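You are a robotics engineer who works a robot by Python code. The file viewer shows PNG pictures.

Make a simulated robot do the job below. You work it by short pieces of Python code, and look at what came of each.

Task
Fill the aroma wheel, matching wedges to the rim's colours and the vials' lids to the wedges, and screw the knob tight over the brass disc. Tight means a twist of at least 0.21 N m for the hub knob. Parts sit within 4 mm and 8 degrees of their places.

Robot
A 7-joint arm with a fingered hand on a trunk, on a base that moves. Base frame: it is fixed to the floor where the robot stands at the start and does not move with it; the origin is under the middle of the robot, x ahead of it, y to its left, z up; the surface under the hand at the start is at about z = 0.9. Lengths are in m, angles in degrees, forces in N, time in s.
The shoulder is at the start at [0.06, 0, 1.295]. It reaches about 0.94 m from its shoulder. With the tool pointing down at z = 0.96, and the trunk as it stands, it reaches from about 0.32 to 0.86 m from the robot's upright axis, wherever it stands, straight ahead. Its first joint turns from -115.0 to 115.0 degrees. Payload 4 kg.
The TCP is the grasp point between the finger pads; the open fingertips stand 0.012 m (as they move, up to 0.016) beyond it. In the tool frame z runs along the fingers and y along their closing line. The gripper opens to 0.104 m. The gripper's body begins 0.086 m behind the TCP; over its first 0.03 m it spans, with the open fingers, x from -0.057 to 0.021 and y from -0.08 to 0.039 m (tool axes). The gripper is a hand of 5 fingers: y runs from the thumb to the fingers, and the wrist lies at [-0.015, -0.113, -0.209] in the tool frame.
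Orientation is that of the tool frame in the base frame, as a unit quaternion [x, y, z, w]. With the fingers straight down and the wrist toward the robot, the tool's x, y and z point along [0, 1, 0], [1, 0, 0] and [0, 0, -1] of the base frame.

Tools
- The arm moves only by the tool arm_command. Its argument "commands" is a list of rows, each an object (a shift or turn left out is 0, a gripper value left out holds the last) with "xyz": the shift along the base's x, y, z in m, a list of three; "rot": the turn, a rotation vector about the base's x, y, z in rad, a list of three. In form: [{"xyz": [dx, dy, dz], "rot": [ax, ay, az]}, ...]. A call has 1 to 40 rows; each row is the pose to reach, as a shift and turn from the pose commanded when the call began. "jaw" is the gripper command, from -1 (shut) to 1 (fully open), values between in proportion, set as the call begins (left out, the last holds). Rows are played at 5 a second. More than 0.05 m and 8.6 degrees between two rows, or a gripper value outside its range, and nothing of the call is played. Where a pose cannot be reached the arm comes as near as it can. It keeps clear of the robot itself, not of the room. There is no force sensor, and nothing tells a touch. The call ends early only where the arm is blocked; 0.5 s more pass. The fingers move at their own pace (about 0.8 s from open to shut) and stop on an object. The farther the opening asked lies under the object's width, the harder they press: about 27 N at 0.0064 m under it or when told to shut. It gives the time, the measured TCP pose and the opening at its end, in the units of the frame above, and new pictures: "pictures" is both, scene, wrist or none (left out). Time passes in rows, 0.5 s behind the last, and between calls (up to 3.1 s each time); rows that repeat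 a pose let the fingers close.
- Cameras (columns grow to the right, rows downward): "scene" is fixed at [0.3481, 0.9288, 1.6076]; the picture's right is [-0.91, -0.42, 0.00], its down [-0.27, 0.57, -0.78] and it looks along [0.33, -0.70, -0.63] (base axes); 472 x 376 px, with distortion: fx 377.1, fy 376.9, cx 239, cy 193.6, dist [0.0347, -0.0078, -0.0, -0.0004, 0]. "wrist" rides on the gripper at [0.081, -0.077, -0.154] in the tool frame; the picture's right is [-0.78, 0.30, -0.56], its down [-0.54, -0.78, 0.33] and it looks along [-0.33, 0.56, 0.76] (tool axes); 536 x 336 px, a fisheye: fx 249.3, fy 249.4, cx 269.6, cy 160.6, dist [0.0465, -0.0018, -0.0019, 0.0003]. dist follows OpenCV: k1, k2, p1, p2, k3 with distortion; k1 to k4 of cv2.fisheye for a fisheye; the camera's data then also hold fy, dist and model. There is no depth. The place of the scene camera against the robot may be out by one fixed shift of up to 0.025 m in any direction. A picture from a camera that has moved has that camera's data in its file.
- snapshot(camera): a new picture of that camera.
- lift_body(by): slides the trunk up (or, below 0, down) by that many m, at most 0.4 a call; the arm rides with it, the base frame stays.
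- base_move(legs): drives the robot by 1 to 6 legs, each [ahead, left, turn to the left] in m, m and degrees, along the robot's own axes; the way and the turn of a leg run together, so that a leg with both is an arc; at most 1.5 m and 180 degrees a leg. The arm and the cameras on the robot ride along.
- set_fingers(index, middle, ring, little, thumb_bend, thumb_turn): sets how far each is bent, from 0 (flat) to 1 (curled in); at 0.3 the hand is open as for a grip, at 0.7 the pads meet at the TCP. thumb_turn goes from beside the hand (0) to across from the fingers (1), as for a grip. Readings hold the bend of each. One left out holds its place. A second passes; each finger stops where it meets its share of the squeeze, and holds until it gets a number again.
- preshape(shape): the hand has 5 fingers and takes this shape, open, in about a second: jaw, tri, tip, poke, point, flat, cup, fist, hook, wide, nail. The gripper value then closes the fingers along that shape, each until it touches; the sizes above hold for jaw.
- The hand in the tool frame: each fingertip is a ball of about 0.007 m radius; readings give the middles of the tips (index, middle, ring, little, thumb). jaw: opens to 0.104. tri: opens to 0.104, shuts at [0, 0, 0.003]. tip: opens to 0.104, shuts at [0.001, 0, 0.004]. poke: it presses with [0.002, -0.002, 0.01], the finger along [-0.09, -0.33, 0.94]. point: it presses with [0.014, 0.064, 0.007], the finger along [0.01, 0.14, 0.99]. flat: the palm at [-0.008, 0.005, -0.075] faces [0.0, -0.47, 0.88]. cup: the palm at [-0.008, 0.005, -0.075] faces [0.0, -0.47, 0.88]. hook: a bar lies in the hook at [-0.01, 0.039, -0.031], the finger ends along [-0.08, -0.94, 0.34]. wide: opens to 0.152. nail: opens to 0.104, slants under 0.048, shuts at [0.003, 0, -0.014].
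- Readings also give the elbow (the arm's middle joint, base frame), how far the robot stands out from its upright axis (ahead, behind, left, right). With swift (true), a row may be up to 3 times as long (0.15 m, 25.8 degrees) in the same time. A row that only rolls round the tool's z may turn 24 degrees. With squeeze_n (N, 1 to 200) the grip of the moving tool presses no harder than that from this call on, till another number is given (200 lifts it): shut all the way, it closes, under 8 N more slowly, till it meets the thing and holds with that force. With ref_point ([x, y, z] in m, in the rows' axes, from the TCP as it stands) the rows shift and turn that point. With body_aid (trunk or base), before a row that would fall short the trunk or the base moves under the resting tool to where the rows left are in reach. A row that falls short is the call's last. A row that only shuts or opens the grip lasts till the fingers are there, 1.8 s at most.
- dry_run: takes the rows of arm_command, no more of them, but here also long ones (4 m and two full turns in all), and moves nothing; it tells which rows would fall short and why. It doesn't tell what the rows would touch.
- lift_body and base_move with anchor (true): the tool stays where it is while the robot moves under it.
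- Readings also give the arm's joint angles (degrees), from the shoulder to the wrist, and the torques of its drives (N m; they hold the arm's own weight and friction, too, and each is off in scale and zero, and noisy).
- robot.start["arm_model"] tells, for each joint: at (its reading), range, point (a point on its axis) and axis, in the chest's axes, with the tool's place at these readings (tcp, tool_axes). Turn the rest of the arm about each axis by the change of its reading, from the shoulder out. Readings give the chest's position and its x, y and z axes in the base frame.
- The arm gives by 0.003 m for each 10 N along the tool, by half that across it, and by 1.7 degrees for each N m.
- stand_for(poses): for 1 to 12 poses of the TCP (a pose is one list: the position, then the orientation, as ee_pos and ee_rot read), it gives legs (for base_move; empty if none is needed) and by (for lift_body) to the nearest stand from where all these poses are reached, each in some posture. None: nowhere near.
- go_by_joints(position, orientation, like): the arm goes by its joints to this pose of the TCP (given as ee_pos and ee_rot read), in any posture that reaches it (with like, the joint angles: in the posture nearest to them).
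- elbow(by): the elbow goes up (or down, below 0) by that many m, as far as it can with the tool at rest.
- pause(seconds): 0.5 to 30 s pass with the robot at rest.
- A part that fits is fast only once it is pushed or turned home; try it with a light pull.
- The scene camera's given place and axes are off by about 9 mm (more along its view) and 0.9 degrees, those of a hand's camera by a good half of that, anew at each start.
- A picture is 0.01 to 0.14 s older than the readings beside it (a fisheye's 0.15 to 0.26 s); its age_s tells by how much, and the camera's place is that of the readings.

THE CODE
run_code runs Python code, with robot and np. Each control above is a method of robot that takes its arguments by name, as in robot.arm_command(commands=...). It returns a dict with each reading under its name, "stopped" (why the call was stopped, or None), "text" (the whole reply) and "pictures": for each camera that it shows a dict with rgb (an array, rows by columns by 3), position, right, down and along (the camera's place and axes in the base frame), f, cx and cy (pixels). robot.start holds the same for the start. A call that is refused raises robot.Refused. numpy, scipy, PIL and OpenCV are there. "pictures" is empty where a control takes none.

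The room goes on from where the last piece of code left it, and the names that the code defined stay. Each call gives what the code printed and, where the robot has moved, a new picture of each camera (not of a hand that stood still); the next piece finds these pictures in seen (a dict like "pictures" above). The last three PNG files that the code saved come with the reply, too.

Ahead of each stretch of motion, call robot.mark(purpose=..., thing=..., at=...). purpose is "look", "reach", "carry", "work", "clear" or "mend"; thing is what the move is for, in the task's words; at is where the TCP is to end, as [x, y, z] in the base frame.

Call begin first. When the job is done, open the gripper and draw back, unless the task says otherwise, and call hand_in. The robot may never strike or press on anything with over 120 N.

Request:
begin()

```text
The code runs in /workdir/runs/start0.
time: 0.0
ee_pos: [0.5047, 0.2319, 1.2307]
ee_rot: [0.707, 0.707, 0.0, 0.0]
gripper_width: 0.1036
shape: jaw
bend: [0.3, 0.3, 0.3, 0.3, 0.3, 0.97]
fingertips: [[0.0056, 0.0582, 0.0031], [-0.0107, 0.0586, 0.0033], [-0.0283, 0.059, 0.0005], [-0.0431, 0.0569, -0.0185], [-0.0001, -0.0591, 0.0024]]
joint angles: [-22.6, 16.9, 12.4, 106.4, -45.6, 33.0, 67.3]
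joint torques: [-0.06, -13.7, 0.53, -8.13, -0.46, -0.45, -0.02]
elbow: [0.1521, 0.0387, 1.6268]
trunk travel left (down, up): [-0.875, 0.115]
robot x, y, heading: [0.0013, -0.0028, 0.1]
stands out: [0.58, 0.276, 0.276, 0.276]
chest position: [0.001, 0.0014, 1.2937]
chest axes: [[1.0, 0.0, -0.0011], [0.0, 1.0, -0.0012], [0.0011, 0.0012, 1.0]]
at 0 s; pictures: scene, wrist
```

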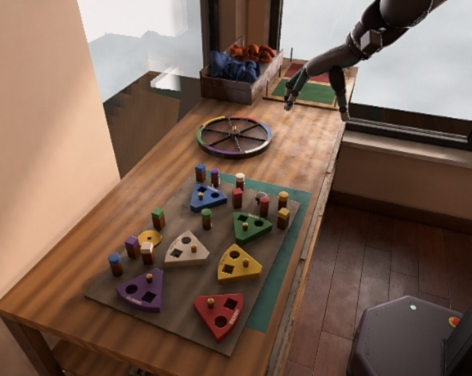

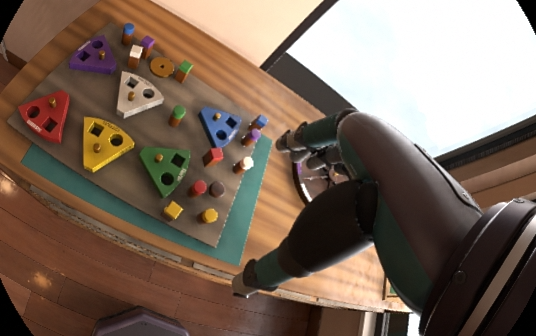

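```python
import pprint, cv2
from PIL import Image
st=robot.start
for k,v in st.items():
    if k not in('pictures','text'): print(k, v)
for c,p in st['pictures'].items():
    print(c,{k:v for k,v in p.items() if k!='rgb'})
def up(img,box,s,name):
    im=Image.fromarray(img).crop(box); im=im.resize((int(im.width*s),int(im.height*s)),Image.BICUBIC); im.save(name)
S0=st['pictures']['scene']; W0=st['pictures']['wrist']
up(S0['rgb'],(70,150,330,370),5,'a.png')
up(W0['rgb'],(0,0,300,270),4.5,'b.png')
up(S0['rgb'],(180,90,290,180),10,'c.png')
```

```text
stopped None
time 0.0
ee_pos [0.5047, 0.2319, 1.2307]
ee_rot [0.707, 0.707, 0.0, 0.0]
gripper_width 0.1036
shape jaw
bend [0.3, 0.3, 0.3, 0.3, 0.3, 0.97]
fingertips [[0.0056, 0.0582, 0.0031], [-0.0107, 0.0586, 0.0033], [-0.0283, 0.059, 0.0005], [-0.0431, 0.0569, -0.0185], [-0.0001, -0.0591, 0.0024]]
joint angles [-22.6, 16.9, 12.4, 106.4, -45.6, 33.0, 67.3]
joint torques [-0.06, -13.7, 0.53, -8.13, -0.46, -0.45, -0.02]
elbow [0.1521, 0.0387, 1.6268]
trunk travel left (down, up) [-0.875, 0.115]
robot x, y, heading [0.0013, -0.0028, 0.1]
stands out [0.58, 0.276, 0.276, 0.276]
chest position [0.001, 0.0014, 1.2937]
chest axes [[1.0, 0.0, -0.0011], [0.0, 1.0, -0.0012], [0.0011, 0.0012, 1.0]]
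arm_model {'at': [-22.65, 16.91, 12.37, 106.42, -45.64, 33.02, 67.33], 'range': [[-112.0, 112.0], [-18.0, 155.0], [-147.0, 147.0], [2.0, 152.0], [-164.0, 164.0], [-115.0, 115.0], [-172.0, 172.0]], 'point': [[0.0587, -0.0015, -0.0998], [0.0586, -0.0016, 0.0002], [0.0867, 0.01, 0.1007], [0.1522, 0.0372, 0.3352], [0.2275, 0.0936, 0.2745], [0.3877, 0.2135, 0.1456], [0.4299, 0.2136, 0.0898]], 'axis': [[0.0011, 0.0012, -1.0], [-0.3851, 0.9229, 0.0007], [0.2674, 0.1108, 0.9572], [-0.5653, 0.8225, 0.0627], [0.6729, 0.5038, -0.5417], [-0.7364, 0.3862, -0.5555], [0.6027, 0.0013, -0.798]], 'slides': [False, False, False, False, False, False, False], 'tcp': [0.5014, 0.2289, -0.0635], 'tool_axes': [[-0.0001, 1.0, 0.0016], [1.0, 0.0001, 0.0011], [0.0011, 0.0016, -1.0]]}
scene {'position': array([0.3481, 0.9288, 1.6076]), 'right': array([-0.9065, -0.4221,  0.    ]), 'down': array([-0.2666,  0.5725, -0.7754]), 'along': array([ 0.3273, -0.7029, -0.6315]), 'f': 377.1, 'cx': 239.0, 'cy': 193.6, 'fy': 376.9, 'dist': array([ 0.0347, -0.0078, -0.    , -0.0004,  0.    ]), 'model': 'radial', 'age_s': 0.115}
wrist {'position': array([0.4271, 0.3135, 1.3828]), 'right': array([ 0.2968, -0.7762,  0.5562]), 'down': array([-0.7772, -0.5348, -0.3317]), 'along': array([ 0.555 , -0.3338, -0.7619]), 'f': 249.3, 'cx': 269.6, 'cy': 160.6, 'fy': 249.4, 'dist': array([ 0.0465, -0.0018, -0.0019,  0.0003]), 'model': 'fisheye', 'age_s': 0.166}
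at 0 s; pictures: a.png, b.png, c.png
```

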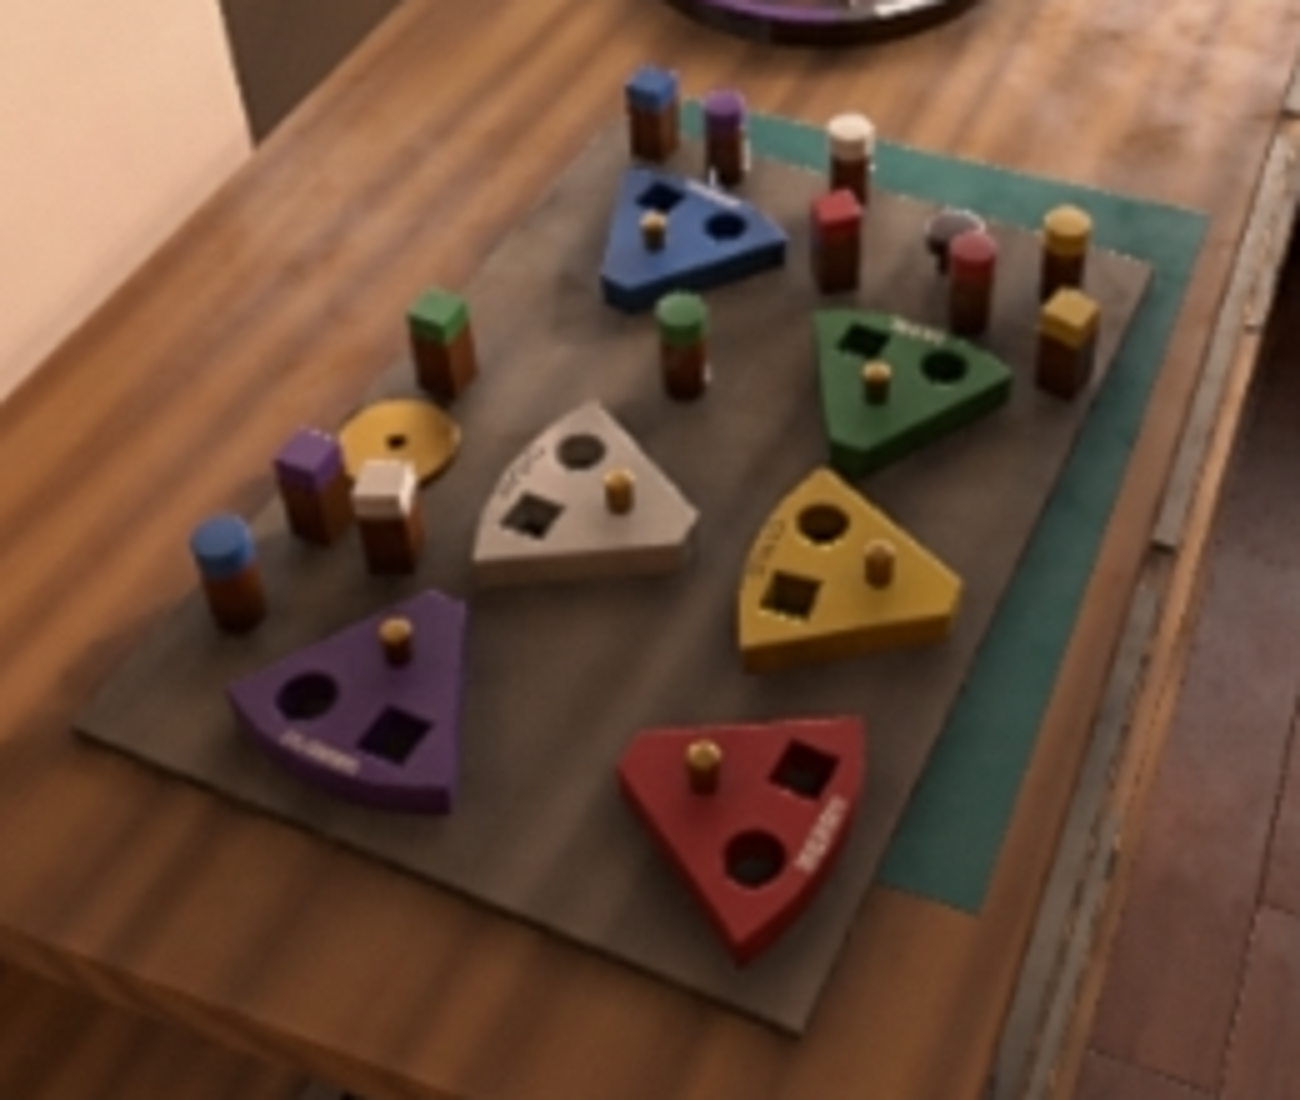

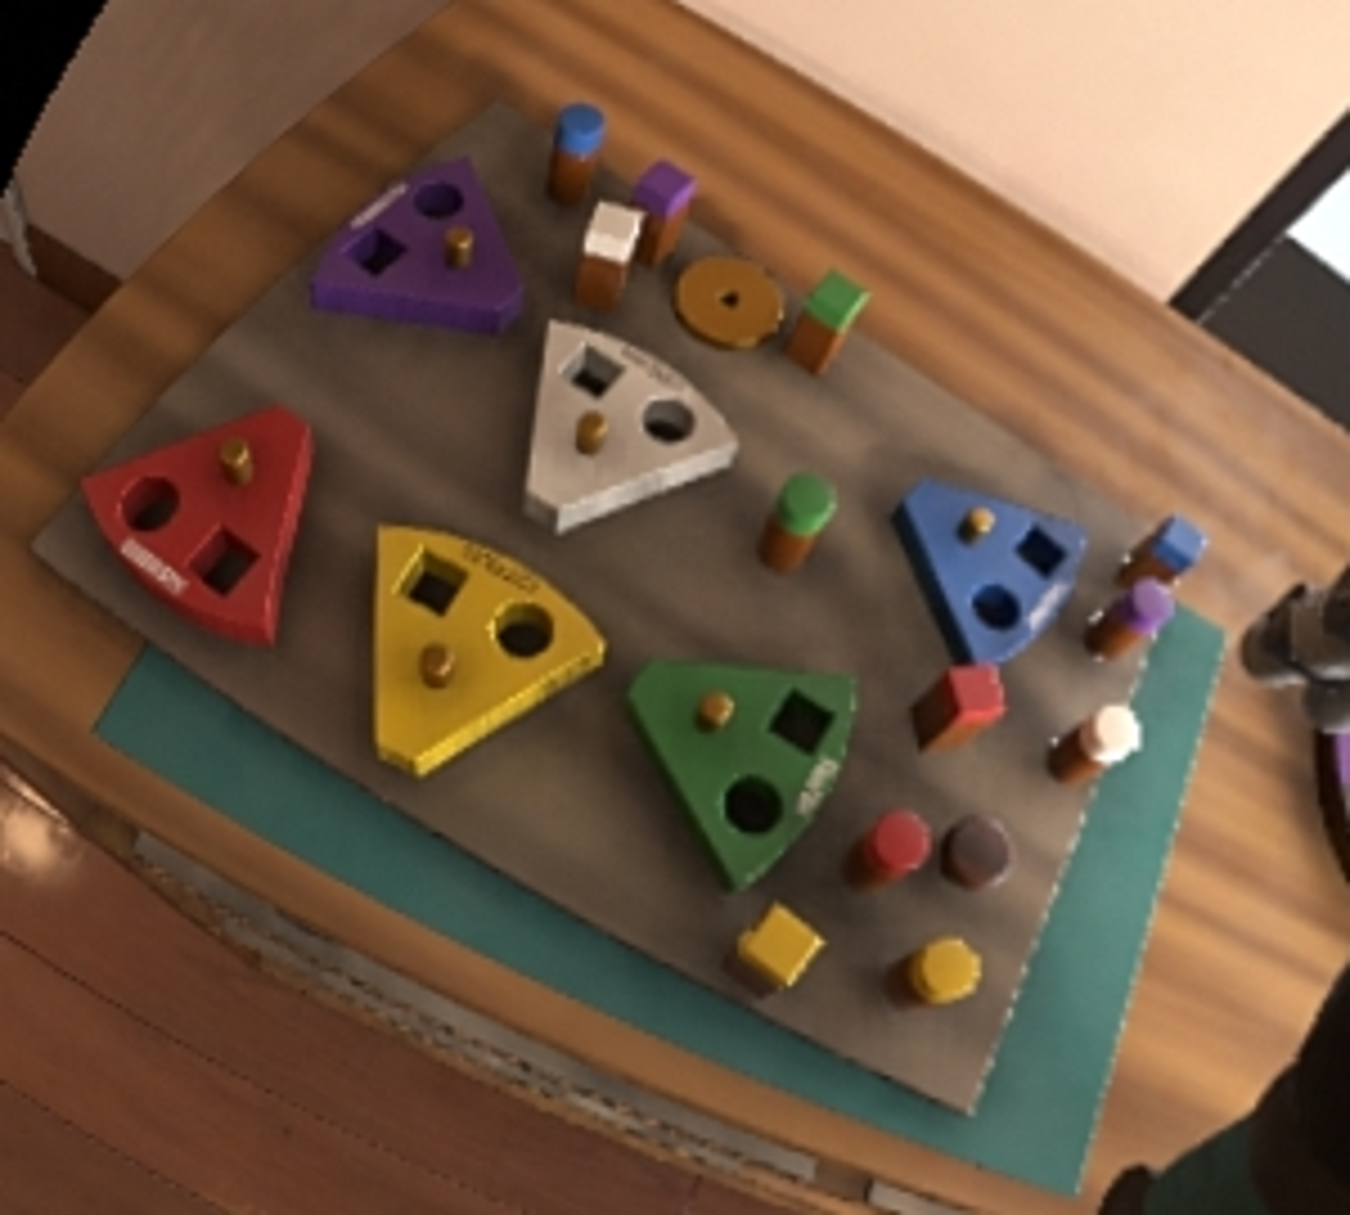

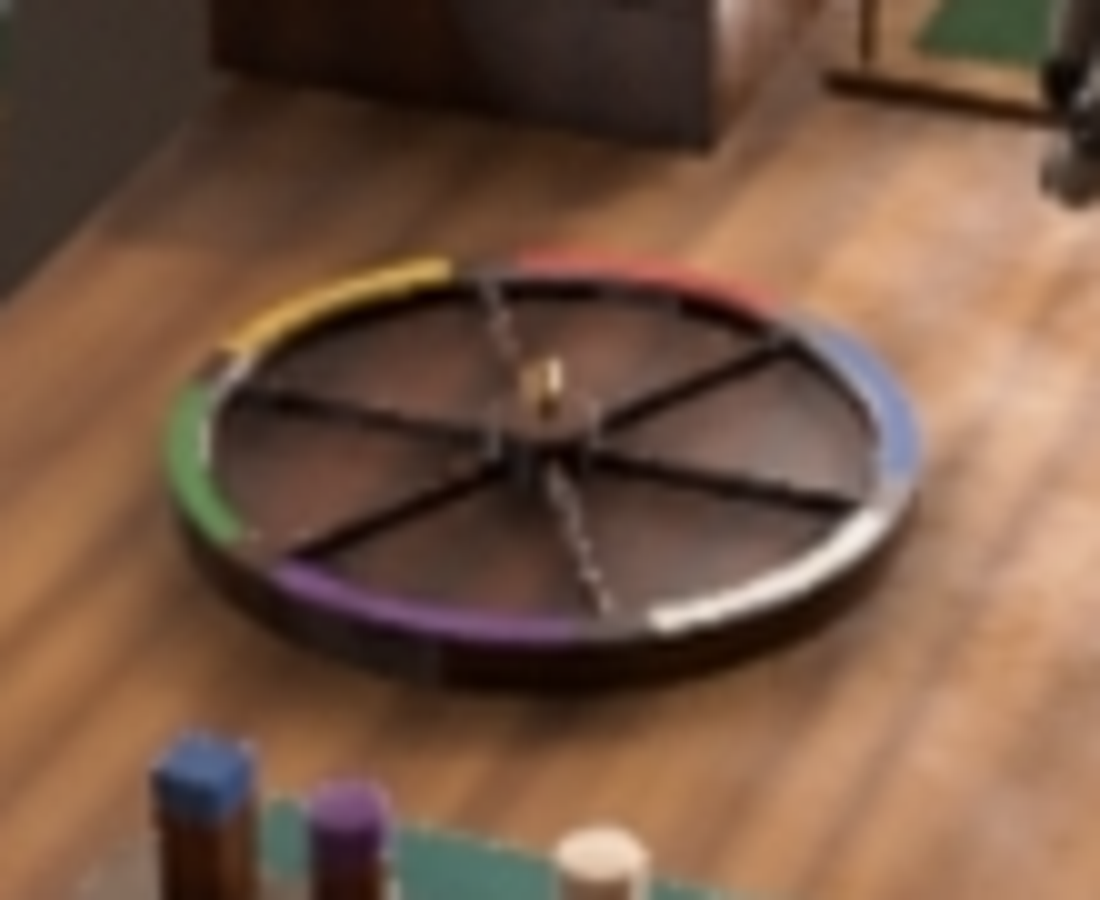

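```python
from scipy.spatial.transform import Rotation as Rot
from scipy.optimize import least_squares
np.set_printoptions(precision=4,suppress=True,linewidth=160)
def camR(p):
    M=np.stack([p['right'],p['down'],p['along']],1).astype(float)
    U,_,Vt=np.linalg.svd(M); return U@Vt
def proj(p,X):
    X=np.atleast_2d(np.asarray(X,float)); Q=(X-p['position'])@camR(p)
    d=p['dist']
    if p['model']=='fisheye':
        r=np.hypot(Q[:,0],Q[:,1]); th=np.arctan2(r,Q[:,2]); t2=th*th
        td=th*(1+d[0]*t2+d[1]*t2**2+d[2]*t2**3+d[3]*t2**4); s=td/np.maximum(r,1e-12)
        x=Q[:,0]*s;y=Q[:,1]*s
    else:
        a=Q[:,0]/Q[:,2];b=Q[:,1]/Q[:,2];r2=a*a+b*b;k=1+d[0]*r2+d[1]*r2**2+d[4]*r2**3
        x=a*k+2*d[2]*a*b+d[3]*(r2+2*a*a); y=b*k+d[2]*(r2+2*b*b)+2*d[3]*a*b
    return np.stack([p['f']*x+p['cx'],p['fy']*y+p['cy']],1)
def ray(p,uv):
    uv=np.atleast_2d(np.asarray(uv,float)); x=(uv[:,0]-p['cx'])/p['f']; y=(uv[:,1]-p['cy'])/p['fy']; d=p['dist']
    if p['model']=='fisheye':
        td=np.hypot(x,y); th=td.copy()
        for _ in range(20):
            t2=th*th; th=td/(1+d[0]*t2+d[1]*t2**2+d[2]*t2**3+d[3]*t2**4)
        s=np.sin(th)/np.maximum(td,1e-12); Q=np.stack([x*s,y*s,np.cos(th)],1)
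    else:
        a,b=x.copy(),y.copy()
        for _ in range(20):
            r2=a*a+b*b;k=1+d[0]*r2+d[1]*r2**2+d[4]*r2**3
            a=(x-2*d[2]*a*b-d[3]*(r2+2*a*a))/k; b=(y-d[2]*(r2+2*b*b)-2*d[3]*a*b)/k
        Q=np.stack([a,b,np.ones_like(a)],1); Q/=np.linalg.norm(Q,axis=1,keepdims=True)
    return Q@camR(p).T
def onz(p,uv,z):
    r=ray(p,uv); t=(z-p['position'][2])/r[:,2]; return p['position']+r*t[:,None]
def tri(obs):
    A=np.zeros((3,3));b=np.zeros(3)
    for p,uv in obs:
        r=ray(p,uv)[0];M=np.eye(3)-np.outer(r,r);A+=M;b+=M@p['position']
    X=np.linalg.solve(A,b); return X,[np.round(proj(p,X)[0]-uv,1).tolist() for p,uv in obs]
sa=lambda x,y:(70+(x+.5)/5-.5,150+(y+.5)/5-.5)
wb=lambda x,y:((x+.5)/4.5-.5,(y+.5)/4.5-.5)
C0={
'pin_purple':((396,632),(459,238)),'pin_red':((703,756),(235,452)),'pin_yellow':((879,553),(436,659)),'pin_white':((619,483),(591,423)),'pin_green':((877,374),(717,708)),'pin_blue':((654,223),(981,521)),
'rh_purple':((307,696),(438,199)),'rh_red':((754,857),(150,503)),'rh_yellow':((823,523),(524,630)),'rh_white':((581,451),(668,420)),'rh_green':((943,366),(753,804)),'rh_blue':((725,225),(995,608)),
'sh_purple':((395,735),(376,251)),'sh_red':((805,769),(225,562)),'sh_yellow':((791,596),(431,582)),'sh_white':((532,517),(592,369)),'sh_green':((862,342),(802,720)),'sh_blue':((660,197),(1041,550)),
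'vr_blue':((222,535),(581,121)),'vs_purple':((308,450),(666,183)),'vs_white':((385,479),(615,223)),'vs_green':((438,305),(839,293)),'vr_green':((682,309),(809,497)),
'vs_blue':((652,82),(1181,539)),'vr_purple':((725,103),(1151,602)),'vr_white':((850,128),(1116,729)),'vs_red':((836,203),(979,686)),'vr_red':((973,247),(902,840)),'vr_yellow':((1067,220),(947,970)),'vs_yellow':((1070,306),(783,942)),
'knob':((954,229),(980,849)),'disc':((397,441),(730,298)),
'mat1':((75,729),(497,100)),'mat2':((801,1030),(31,545)),'mat3':((1154,264),(971,1112)),'g1':((1209,215),(1077,1192)),'g2':((977,912),(94,727))}
P0={}
for k,(a,b) in C0.items():
    X,e=tri([(S0,sa(*a)),(W0,wb(*b))]);P0[k]=X;print(k,X,e)
sc=lambda x,y:(180+(x+.5)/10-.5,90+(y+.5)/10-.5)
for z in (0.9,0.92): print(onz(S0,[sc(545,440),sc(168,445),sc(920,445),sc(545,250),sc(545,642)],z))
```

```text
pin_purple [0.7239 0.5518 0.9698] [[3.3, 3.0], [2.9, -3.7]]
pin_red [0.581  0.5492 0.9699] [[3.0, 1.8], [2.2, -3.3]]
pin_yellow [0.5599 0.428  0.9741] [[2.5, 1.4], [2.0, -3.3]]
pin_white [0.6816 0.4416 0.9733] [[2.8, 2.3], [2.6, -3.5]]
pin_green [0.6049 0.3295 0.9767] [[2.4, 1.6], [2.1, -3.4]]
pin_blue [0.7557 0.2777 0.9753] [[2.5, 2.8], [3.1, -3.6]]
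rh_purple [0.7466 0.5854 0.9542] [[3.5, 3.2], [2.9, -3.7]]
rh_red [0.5481 0.5711 0.954 ] [[2.8, 1.6], [1.9, -3.0]]
rh_yellow [0.5947 0.4112 0.9591] [[2.5, 1.6], [2.1, -3.3]]
rh_white [0.715  0.4209 0.9586] [[2.9, 2.6], [2.8, -3.7]]
rh_green [0.5836 0.2984 0.9646] [[2.2, 1.3], [1.8, -3.1]]
rh_blue [0.7282 0.2503 0.9636] [[2.6, 2.6], [3.0, -3.7]]
sh_purple [0.7035 0.5849 0.9534] [[3.4, 2.9], [2.8, -3.6]]
sh_red [0.5477 0.5275 0.9543] [[2.6, 1.4], [1.9, -3.0]]
sh_yellow [0.5899 0.4537 0.9574] [[2.7, 1.6], [2.1, -3.3]]
sh_white [0.7152 0.464  0.9566] [[2.9, 2.6], [2.7, -3.5]]
sh_green [0.6268 0.2985 0.9625] [[2.4, 1.6], [2.1, -3.3]]
sh_blue [0.7717 0.2444 0.9632] [[2.4, 2.7], [3.0, -3.5]]
vr_blue [0.8091 0.552  0.9869] [[3.5, 3.9], [3.4, -4.0]]
vs_purple [0.8072 0.4962 0.9867] [[3.4, 3.8], [3.5, -4.0]]
vs_white [0.7663 0.4962 0.9882] [[3.1, 3.2], [3.1, -3.7]]
vs_green [0.8078 0.3944 0.9909] [[2.9, 3.5], [3.5, -3.9]]
vr_green [0.7004 0.3461 0.9927] [[2.7, 2.5], [3.0, -3.8]]
vs_blue [0.8048 0.191  0.994 ] [[2.3, 3.2], [3.4, -3.5]]
vr_purple [0.7578 0.1927 0.9964] [[2.3, 2.8], [3.2, -3.5]]
vr_white [0.6859 0.1849 0.9986] [[2.3, 2.2], [2.7, -3.5]]
vs_red [0.6656 0.2462 0.9989] [[2.3, 2.1], [2.6, -3.5]]
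vr_red [0.5905 0.2454 0.9976] [[2.2, 1.4], [2.0, -3.4]]
vr_yellow [0.5535 0.2105 1.0028] [[2.3, 1.2], [1.8, -3.5]]
vs_yellow [0.5323 0.2673 0.9996] [[2.0, 0.9], [1.5, -3.0]]
knob [0.614  0.2111 0.9752] [[2.2, 1.5], [2.0, -3.2]]
disc [0.8047 0.4436 0.9455] [[3.0, 3.2], [3.0, -3.6]]
mat1 [0.8378 0.6282 0.9319] [[3.4, 3.5], [2.8, -3.3]]
mat2 [0.508  0.6145 0.9321] [[2.5, 1.2], [1.5, -2.4]]
mat3 [0.519  0.1639 0.9519] [[1.5, 0.6], [0.8, -2.1]]
g1 [0.507  0.1056 0.9477] [[0.9, 0.3], [0.5, -1.3]]
g2 [0.4685 0.5403 0.9277] [[2.0, 0.8], [1.1, -2.1]]
[[ 0.8796 -0.1693  0.9   ]
 [ 1.0037 -0.1073  0.9   ]
 [ 0.7528 -0.2243  0.9   ]
 [ 0.9439 -0.3039  0.9   ]
 [ 0.8211 -0.047   0.9   ]]
[[ 0.8646 -0.1383  0.92  ]
 [ 0.9851 -0.078   0.92  ]
 [ 0.7414 -0.1917  0.92  ]
 [ 0.927  -0.2691  0.92  ]
 [ 0.8077 -0.0194  0.92  ]]
at 0 s; pictures: none, as the robot has not moved
```

```python
def snap(cam,n=1):
    ims=[];
    for i in range(n):
        r=robot.snapshot(camera=cam); p=r['pictures'][cam]; ims.append(p['rgb'].astype(float))
    p=dict(p); p['img']=np.mean(ims,0); p['std']=np.std(ims,0).mean(); p['r']={k:v for k,v in r.items() if k not in('pictures',)}
    return p
a=snap('wrist',3); print(a['r']); print(a['position'],a['right'],a['std'])
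b=snap('scene',3); print(b['r']); print(b['std'])
print(np.abs(a['img']-W0['rgb']).mean(),np.abs(b['img']-S0['rgb']).mean())
print([m for m in dir(robot) if not m.startswith('_')])
import os,sys; print(os.cpu_count(), sys.version)
up(b['img'].astype(np.uint8),(0,0,472,376),3,'a.png')
up(a['img'].astype(np.uint8),(0,0,536,336),2.8,'b.png')
```

```text
{'stopped': None, 'text': 'taken', 'taken': ''}
[0.4271 0.3135 1.3828] [ 0.2968 -0.7762  0.5562] 1.497262464990338
{'stopped': None, 'text': 'taken', 'taken': ''}
0.5372784339636363
5.562735676774857 0.6966657651159998
['Refused', 'start']
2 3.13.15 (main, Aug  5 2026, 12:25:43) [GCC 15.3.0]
at 0 s; pictures: a.png, b.png
```

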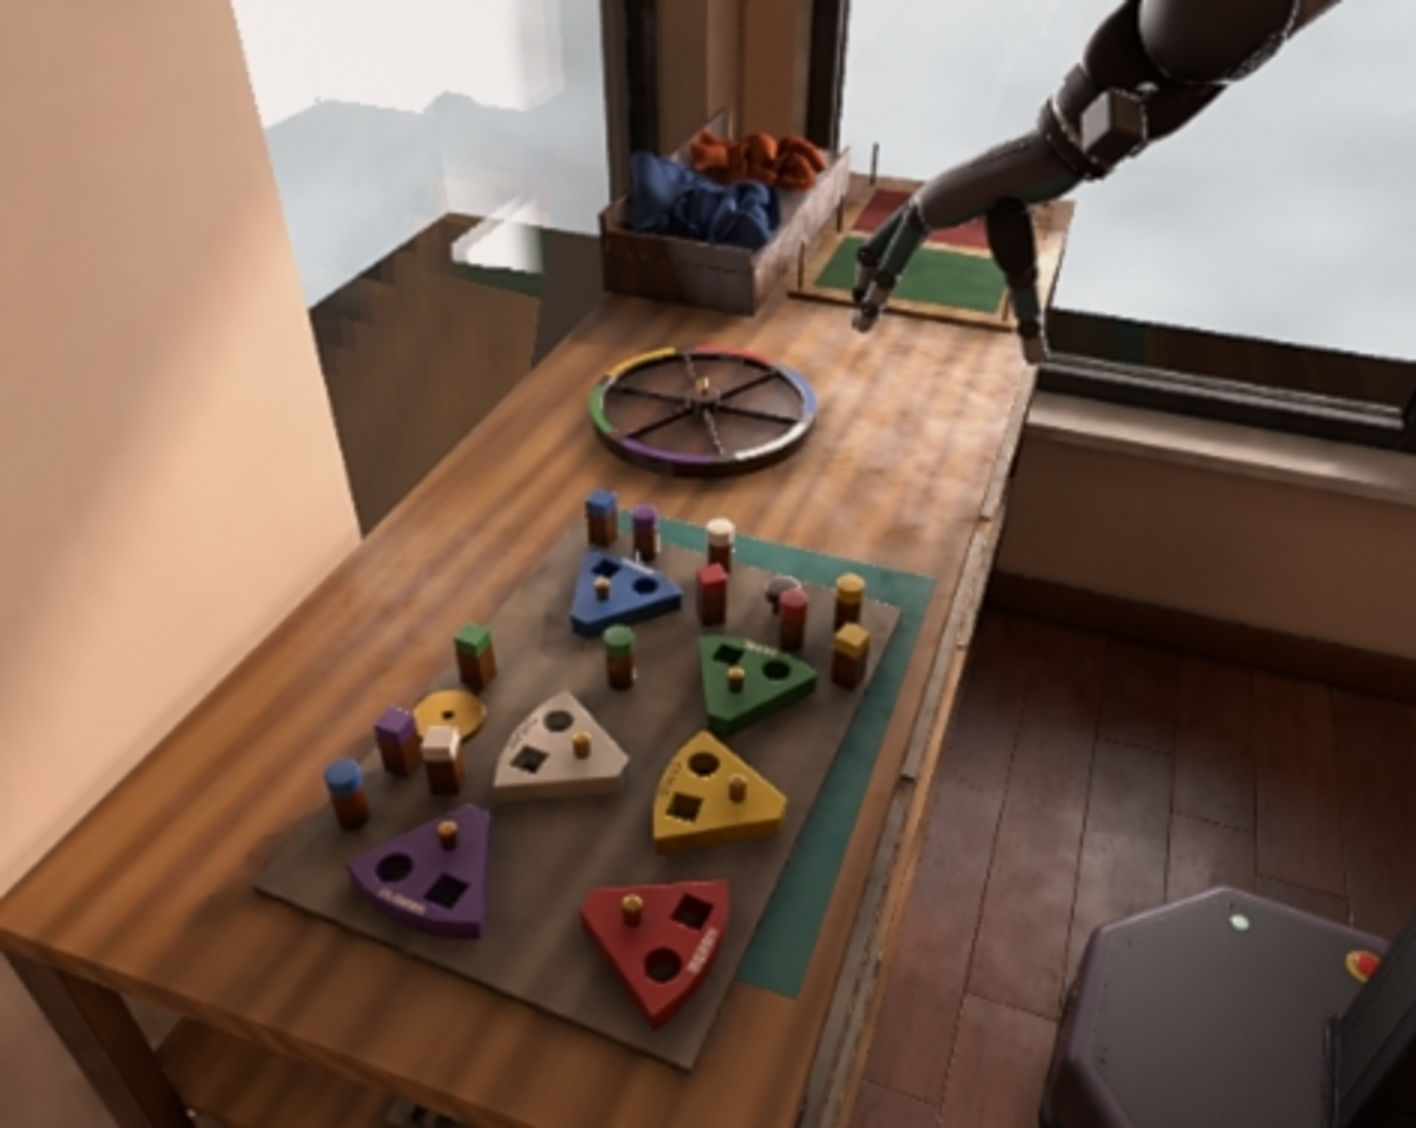

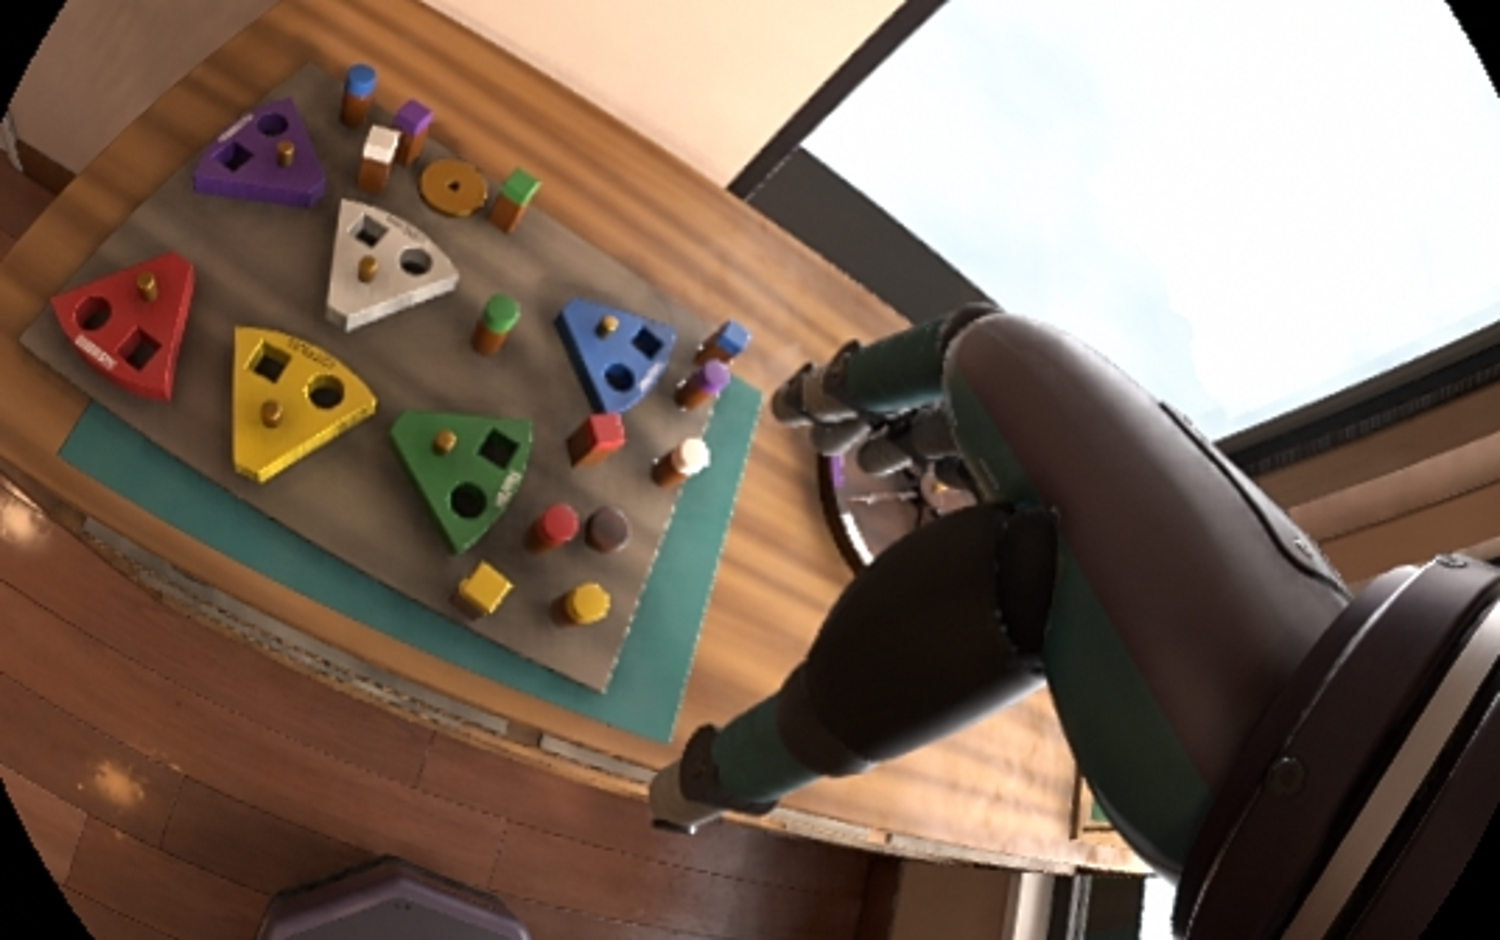

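```python
def adj(p,x):
    q=dict(p); R=camR(p)@Rot.from_rotvec(x[3:6]).as_matrix()
    q['position']=p['position']+camR(p)@x[:3]; q['right'],q['down'],q['along']=R.T; return q
Rt0=Rot.from_quat(st['ee_rot']).as_matrix(); tips0=np.array(st['fingertips'])@Rt0.T+st['ee_pos']
print(proj(S0,tips0)*3+1); print(proj(W0,tips0)*2.8+.9)
keys=list(C0); grp=lambda k:{'pin':0,'rh_':1,'sh_':1,'vr_':2,'vs_':2,'kno':3,'dis':4,'mat':5,'g1':6,'g2':6}[k[:3]]
def res(x):
    s=adj(S0,x[:6]);w=adj(W0,x[6:12]);zs=x[12:19];XY=x[19:].reshape(-1,2)
    X=np.c_[XY,[zs[grp(k)] for k in keys]]
    r=[(proj(s,X)-[sa(*C0[k][0]) for k in keys]).ravel()/.5,(proj(w,X)-[wb(*C0[k][1]) for k in keys]).ravel()/.5,x[:3]/.014,x[3:6]/.01,x[6:9]/.003,x[9:12]/.006]
    r.append((proj(s,tips0[[0,4]])-np.array([[863,318],[1037,348]])/3+.33).ravel()/1.5)
    return np.concatenate(r)
x0=np.r_[np.zeros(12),[.96,.945,.98,.96,.93,.925,.92],np.array([P0[k][:2] for k in keys]).ravel()]
o=least_squares(res,x0);x=o.x;print(x[:19],np.sqrt(np.mean(o.fun**2)))
S1=adj(S0,x[:6]);W1=adj(W0,x[6:12]);print(S1['position']-S0['position'])
P1={k:np.r_[x[19:].reshape(-1,2)[i],x[12+grp(k)]] for i,k in enumerate(keys)}
for k in keys:print(k,P1[k])
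zt=x[18]
print(onz(S1,[sc(545,440),sc(168,445),sc(920,445),sc(545,250),sc(545,642)],zt+0.02))
print('edge',onz(S1,np.array([[1030,400],[985,560],[880,900],[815,1110],[0,925],[600,300],[1075,205]])/3,zt))
print('base',onz(S1,np.array([[1095,930],[1225,888],[1045,1100]])/3,0.3))
```

```text
[[ 856.1713  356.4869]
 [ 863.3326  346.7   ]
 [ 871.244   332.6289]
 [ 883.0738  300.3497]
 [1024.7932  386.7481]]
[[797.0332 407.9178]
 [835.0543 435.3139]
 [879.6433 460.3791]
 [950.9794 470.8726]
 [684.6176 787.3991]]
[-0.0067  0.0252  0.0025 -0.0014  0.0045 -0.0103 -0.0012 -0.0011  0.0021 -0.0001  0.0015 -0.0007  0.945   0.9294  0.9629  0.9368  0.918   0.9084  0.9015] 0.3551834900411009
[ 0.0002  0.0156 -0.0211]
pin_purple [0.7301 0.5623 0.945 ]
pin_red [0.5838 0.5607 0.945 ]
pin_yellow [0.5638 0.4349 0.945 ]
pin_white [0.6892 0.4487 0.945 ]
pin_green [0.612  0.3309 0.945 ]
pin_blue [0.7677 0.277  0.945 ]
rh_purple [0.7527 0.5965 0.9294]
rh_red [0.5497 0.5831 0.9294]
rh_yellow [0.5999 0.4171 0.9294]
rh_white [0.7237 0.4269 0.9294]
rh_green [0.5908 0.2972 0.9294]
rh_blue [0.7411 0.247  0.9294]
sh_purple [0.7084 0.5964 0.9294]
sh_red [0.5495 0.5383 0.9294]
sh_yellow [0.5941 0.4616 0.9294]
sh_white [0.7227 0.4717 0.9294]
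sh_green [0.6351 0.298  0.9294]
sh_blue [0.7862 0.241  0.9294]
vr_blue [0.8168 0.5621 0.9629]
vs_purple [0.8151 0.505  0.9629]
vs_white [0.7744 0.505  0.9629]
vs_green [0.8192 0.3993 0.9629]
vr_green [0.7103 0.3487 0.9629]
vs_blue [0.8198 0.1859 0.9629]
vr_purple [0.773  0.1861 0.9629]
vr_white [0.6996 0.176  0.9629]
vs_red [0.6782 0.2412 0.9629]
vr_red [0.5988 0.2404 0.9629]
vr_yellow [0.5613 0.2005 0.9629]
vs_yellow [0.538  0.2631 0.9629]
knob [0.6246 0.2028 0.9368]
disc [0.8144 0.4503 0.918 ]
mat1 [0.844  0.6396 0.9084]
mat2 [0.5081 0.6275 0.9084]
mat3 [0.5251 0.1495 0.9084]
g1 [0.5133 0.0847 0.9015]
g2 [0.4681 0.5514 0.9015]
[[ 0.8426 -0.0857  0.9215]
 [ 0.9575 -0.0252  0.9215]
 [ 0.7248 -0.1398  0.9215]
 [ 0.9031 -0.2113  0.9215]
 [ 0.7876  0.0285  0.9215]]
edge [[ 0.5069 -0.2898  0.9015]
 [ 0.4749  0.0378  0.9015]
 [ 0.4411  0.4562  0.9015]
 [ 0.4288  0.6154  0.9015]
 [ 0.9809  0.7335  0.9015]
 [ 1.0997 -0.2978  0.9015]
 [ 0.5857 -0.9367  0.9015]]
base [[ 0.2555 -0.051   0.3   ]
 [ 0.1102 -0.1938  0.3   ]
 [ 0.2656  0.2011  0.3   ]]
at 0 s; pictures: none, as the robot has not moved
```

```python
AM=st['arm_model']; q0=np.array(AM['at']); AP=np.array(AM['point']); AA=np.array(AM['axis']); AA/=np.linalg.norm(AA,axis=1,keepdims=True)
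def FK(q):
    R=np.eye(3);t=np.zeros(3);pts=[]
    for i in range(7):
        pts.append(R@AP[i]+t)
        Ri=Rot.from_rotvec(AA[i]*np.radians(q[i]-q0[i])).as_matrix(); t=R@(AP[i]-Ri@AP[i])+t; R=R@Ri
    return R@np.array(AM['tcp'])+t, R@np.array(AM['tool_axes']).T, np.array(pts)
print(np.linalg.norm(AP[3]-AP[1]),np.linalg.norm(AP[5]-AP[3]))
R0=np.array([[0,1,0],[1,0,0],[0,0,-1.]]).T
def Rz(a): return Rot.from_euler('z',a,degrees=True).as_matrix()
def RT(psi): return Rz(psi)@R0
# wheel sectors
cw=onz(S1,[sc(545,447)],0.917)[0];print(cw)
for n,uv in dict(purple=(420,620),white=(790,585),blue=(885,395),red=(660,265),yellow=(330,290),green=(183,465)).items():
    X=onz(S1,[sc(*uv)],0.917)[0];d=X-cw;print(n,np.degrees(np.arctan2(d[1],d[0])),np.hypot(*d[:2]))
for uv in [(612,612),(865,512),(795,343),(488,285),(230,397),(290,560)]:
    X=onz(S1,[sc(*uv)],0.912)[0];d=X-cw;print(np.degrees(np.arctan2(d[1],d[0])),np.hypot(*d[:2]))
def yawrange(X,b,L=0.675):
    sh=np.array([b[0]+.06,b[1],1.294]); ok=[]
    for psi in range(-180,180,3):
        w=np.asarray(X)+RT(psi)@[-.015,-.113,-.209]
        if np.linalg.norm(w-sh)<L: ok.append(psi)
    return (ok[0],ok[-1]) if ok else None
for b in [(0.15,0.1),(0.15,0.15),(0.17,0.1),(0.16,0.05)]:
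    print(b)
    print({k:yawrange(P1[k],b,.69) for k in P1 if k[:2] in('vr','vs','pi','di')})
    print([yawrange([cw[0]+.095*np.cos(a),cw[1]+.095*np.sin(a),.96],b,.69) for a in np.radians(np.arange(0,360,30))], yawrange([cw[0],cw[1],.95],b,.69))
```

```text
0.3499877140700799 0.34998585685710215
[ 0.8439 -0.0884  0.917 ]
purple 95.50900933218591 0.11744142833144605
white 158.16211485949435 0.11962679246491927
blue -137.20960101486008 0.12634107506792155
red -82.14814101426005 0.14044015361291617
yellow -29.097540942627642 0.13795101008014055
green 31.84035505887974 0.1251737894186431
128.4725906924255 0.09968206251703529
-171.5496742881241 0.11446447998255237
-111.81735306168106 0.12386839285665385
-54.749360402213505 0.12852328898023804
5.067776444359624 0.11984771812456882
63.53759597577945 0.10784879102921592
(0.15, 0.1)
{'pin_purple': (-39, 108), 'pin_red': (-87, 174), 'pin_yellow': (-180, 177), 'pin_white': (-102, 159), 'pin_green': (-180, 177), 'pin_blue': (-129, 147), 'vr_blue': (-9, 69), 'vs_purple': (-33, 84), 'vs_white': (-48, 105), 'vs_green': (-66, 102), 'vr_green': (-180, 177), 'vs_blue': (-117, 117), 'vr_purple': (-159, 162), 'vr_white': (-180, 177), 'vs_red': (-180, 177), 'vr_red': (-180, 177), 'vr_yellow': (-180, 177), 'vs_yellow': (-180, 177), 'disc': (-48, 93)}
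[(-66, 21), (-75, 39), (-96, 63), (-120, 87), (-150, 114), (-180, 177), (-180, 177), (-159, 99), (-132, 69), (-108, 45), (-84, 27), (-69, 18)] (-114, 66)
(0.15, 0.15)
{'pin_purple': (-60, 120), 'pin_red': (-180, 177), 'pin_yellow': (-180, 177), 'pin_white': (-180, 177), 'pin_green': (-180, 177), 'pin_blue': (-147, 156), 'vr_blue': (-30, 84), 'vs_purple': (-51, 96), 'vs_white': (-66, 114), 'vs_green': (-81, 108), 'vr_green': (-180, 177), 'vs_blue': (-126, 117), 'vr_purple': (-180, 177), 'vr_white': (-180, 177), 'vs_red': (-180, 177), 'vr_red': (-180, 177), 'vr_yellow': (-180, 177), 'vs_yellow': (-180, 177), 'disc': (-63, 99)}
[(-60, 9), (-75, 30), (-93, 54), (-120, 78), (-147, 102), (-168, 114), (-168, 105), (-150, 78), (-126, 54), (-99, 30), (-78, 12), (-60, 3)] (-111, 54)
(0.17, 0.1)
{'pin_purple': (-45, 117), 'pin_red': (-180, 177), 'pin_yellow': (-180, 177), 'pin_white': (-117, 177), 'pin_green': (-180, 177), 'pin_blue': (-150, 171), 'vr_blue': (-18, 78), 'vs_purple': (-39, 96), 'vs_white': (-54, 114), 'vs_green': (-72, 111), 'vr_green': (-180, 177), 'vs_blue': (-132, 132), 'vr_purple': (-180, 177), 'vr_white': (-180, 177), 'vs_red': (-180, 177), 'vr_red': (-180, 177), 'vr_yellow': (-180, 177), 'vs_yellow': (-180, 177), 'disc': (-54, 102)}
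[(-78, 33), (-87, 48), (-105, 72), (-132, 99), (-168, 132), (-180, 177), (-180, 177), (-174, 111), (-144, 78), (-117, 54), (-96, 36), (-81, 30)] (-126, 78)
(0.16, 0.05)
{'pin_purple': (-21, 96), 'pin_red': (-63, 156), 'pin_yellow': (-180, 177), 'pin_white': (-84, 150), 'pin_green': (-180, 177), 'pin_blue': (-117, 147), 'vr_blue': (15, 51), 'vs_purple': (-18, 78), 'vs_white': (-33, 96), 'vs_green': (-54, 99), 'vr_green': (-129, 177), 'vs_blue': (-114, 123), 'vr_purple': (-156, 168), 'vr_white': (-180, 177), 'vs_red': (-180, 177), 'vr_red': (-180, 177), 'vr_yellow': (-180, 177), 'vs_yellow': (-180, 177), 'disc': (-33, 87)}
[(-75, 39), (-81, 51), (-99, 75), (-123, 99), (-159, 132), (-180, 177), (-180, 177), (-180, 129), (-144, 87), (-117, 63), (-96, 45), (-81, 36)] (-123, 84)
at 0 s; pictures: none, as the robot has not moved
```

```python
for z in (0.0,0.15,0.3,0.6): print(z,onz(S1,np.array([[1012,490],[985,600],[925,780],[890,915],[848,1100]])/3,z)[:,:2].round(3).tolist())
up(b['img'].astype(np.uint8) if isinstance(b,dict) else S0['rgb'],(240,110,400,376),4.5,'a.png')
import pickle,time
VIEWS=[]   # log of pictures
LAST={'r':st}
def rd(r):
    LAST['r']=r
    print('t',r.get('time'),'pos',r.get('ee_pos'),'rot',r.get('ee_rot'),'w',r.get('gripper_width'),'stopped',r.get('stopped'))
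def look(tag,n=4,scene=True):
    w=snap('wrist',n); v={'tag':tag,'w':w,'r':{k:x for k,x in LAST['r'].items() if k!='pictures'}}
    if scene: v['s']=snap('scene',n)
    VIEWS.append(v); return v
V0=look('start',6)
```

```text
0.0 [[0.654, -1.46], [0.605, -1.017], [0.572, -0.467], [0.539, -0.166], [0.498, 0.149]]
0.15 [[0.625, -1.232], [0.581, -0.831], [0.551, -0.333], [0.521, -0.061], [0.484, 0.224]]
0.3 [[0.596, -1.005], [0.556, -0.646], [0.53, -0.2], [0.503, 0.044], [0.469, 0.299]]
0.6 [[0.539, -0.55], [0.508, -0.275], [0.487, 0.067], [0.467, 0.254], [0.441, 0.45]]
at 0 s; pictures: a.png
```

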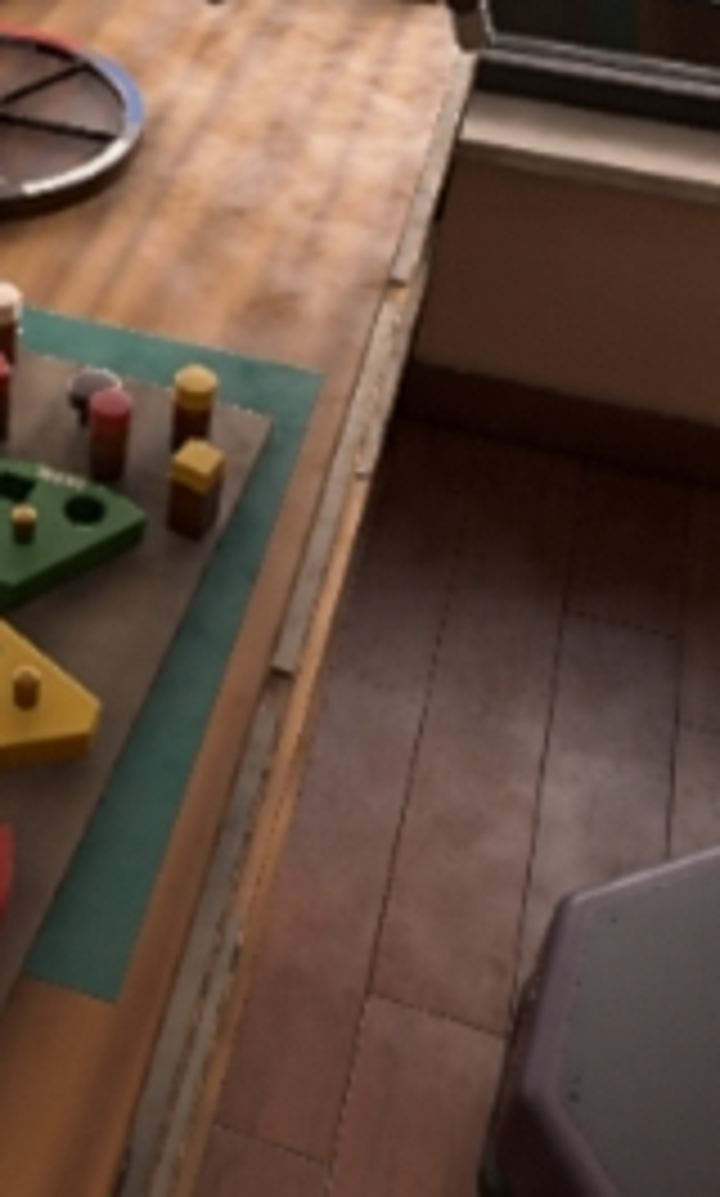

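```python
robot.mark(purpose='reach',thing='wedges',at=[0.67,0.342,1.23])
r=robot.base_move(legs=[[0.165,0.11,0]]); rd(r); print(r['text'])
r=robot.preshape(shape='tri'); rd(r); print(r['text'])
V1=look('stand',6)
up(V1['s']['img'].astype(np.uint8),(0,0,472,376),3,'a.png')
up(V1['w']['img'].astype(np.uint8),(0,0,536,336),2.8,'b.png')
print(V1['w']['position'],camR(V1['w']))
```

```text
t 2.0 pos [0.671, 0.3426, 1.2285] rot [0.707, 0.707, -0.001, 0.0] w 0.1036 stopped None
time: 2.0
ee_pos: [0.671, 0.3426, 1.2285]
ee_rot: [0.707, 0.707, -0.001, 0.0]
gripper_width: 0.1036
shape: jaw
bend: [0.3, 0.3, 0.3, 0.3, 0.3, 0.97]
fingertips: [[0.0056, 0.0582, 0.0031], [-0.0107, 0.0586, 0.0033], [-0.0283, 0.059, 0.0005], [-0.0431, 0.0569, -0.0185], [-0.0001, -0.0591, 0.0024]]
joint angles: [-22.7, 17.0, 12.4, 106.3, -45.6, 33.2, 67.3]
joint torques: [0.58, -14.33, 0.53, -7.68, -0.36, -0.52, -0.01]
elbow: [0.3198, 0.15, 1.6319]
trunk travel left (down, up): [-0.875, 0.115]
robot x, y, heading: [0.1661, 0.1098, 0.3]
stands out: [0.581, 0.276, 0.276, 0.276]
chest position: [0.1678, 0.1111, 1.2957]
chest axes: [[1.0, 0.0001, -0.0015], [-0.0001, 1.0, -0.0015], [0.0015, 0.0015, 1.0]]
t 2.9 pos [0.6691, 0.3422, 1.2293] rot [0.707, 0.707, -0.001, 0.0] w 0.102 stopped None
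time: 2.9
ee_pos: [0.6691, 0.3422, 1.2293]
ee_rot: [0.707, 0.707, -0.001, 0.0]
gripper_width: 0.102
shape: tri
bend: [0.31, 0.3, 0.93, 0.92, 0.3, 0.97]
fingertips: [[0.0091, 0.0583, 0.0033], [-0.0084, 0.0588, 0.004], [-0.0248, -0.0071, -0.0525], [-0.0352, -0.0093, -0.055], [-0.0001, -0.0591, 0.0024]]
joint angles: [-22.7, 16.9, 12.4, 106.4, -45.6, 33.1, 67.3]
joint torques: [0.16, -13.9, 0.93, -8.21, -0.46, -0.42, -0.02]
elbow: [0.3198, 0.15, 1.6319]
trunk travel left (down, up): [-0.875, 0.115]
robot x, y, heading: [0.1663, 0.1099, 0.3]
stands out: [0.58, 0.276, 0.276, 0.276]
chest position: [0.1675, 0.1109, 1.2957]
chest axes: [[1.0, 0.0001, -0.0011], [-0.0001, 1.0, -0.0012], [0.0011, 0.0012, 1.0]]
[0.5925 0.4234 1.3842] [[ 0.297  -0.7767  0.5554]
 [-0.7737 -0.5366 -0.3367]
 [ 0.5596 -0.3297 -0.7604]]
at 3 s; pictures: scene, wrist, a.png, b.png
```

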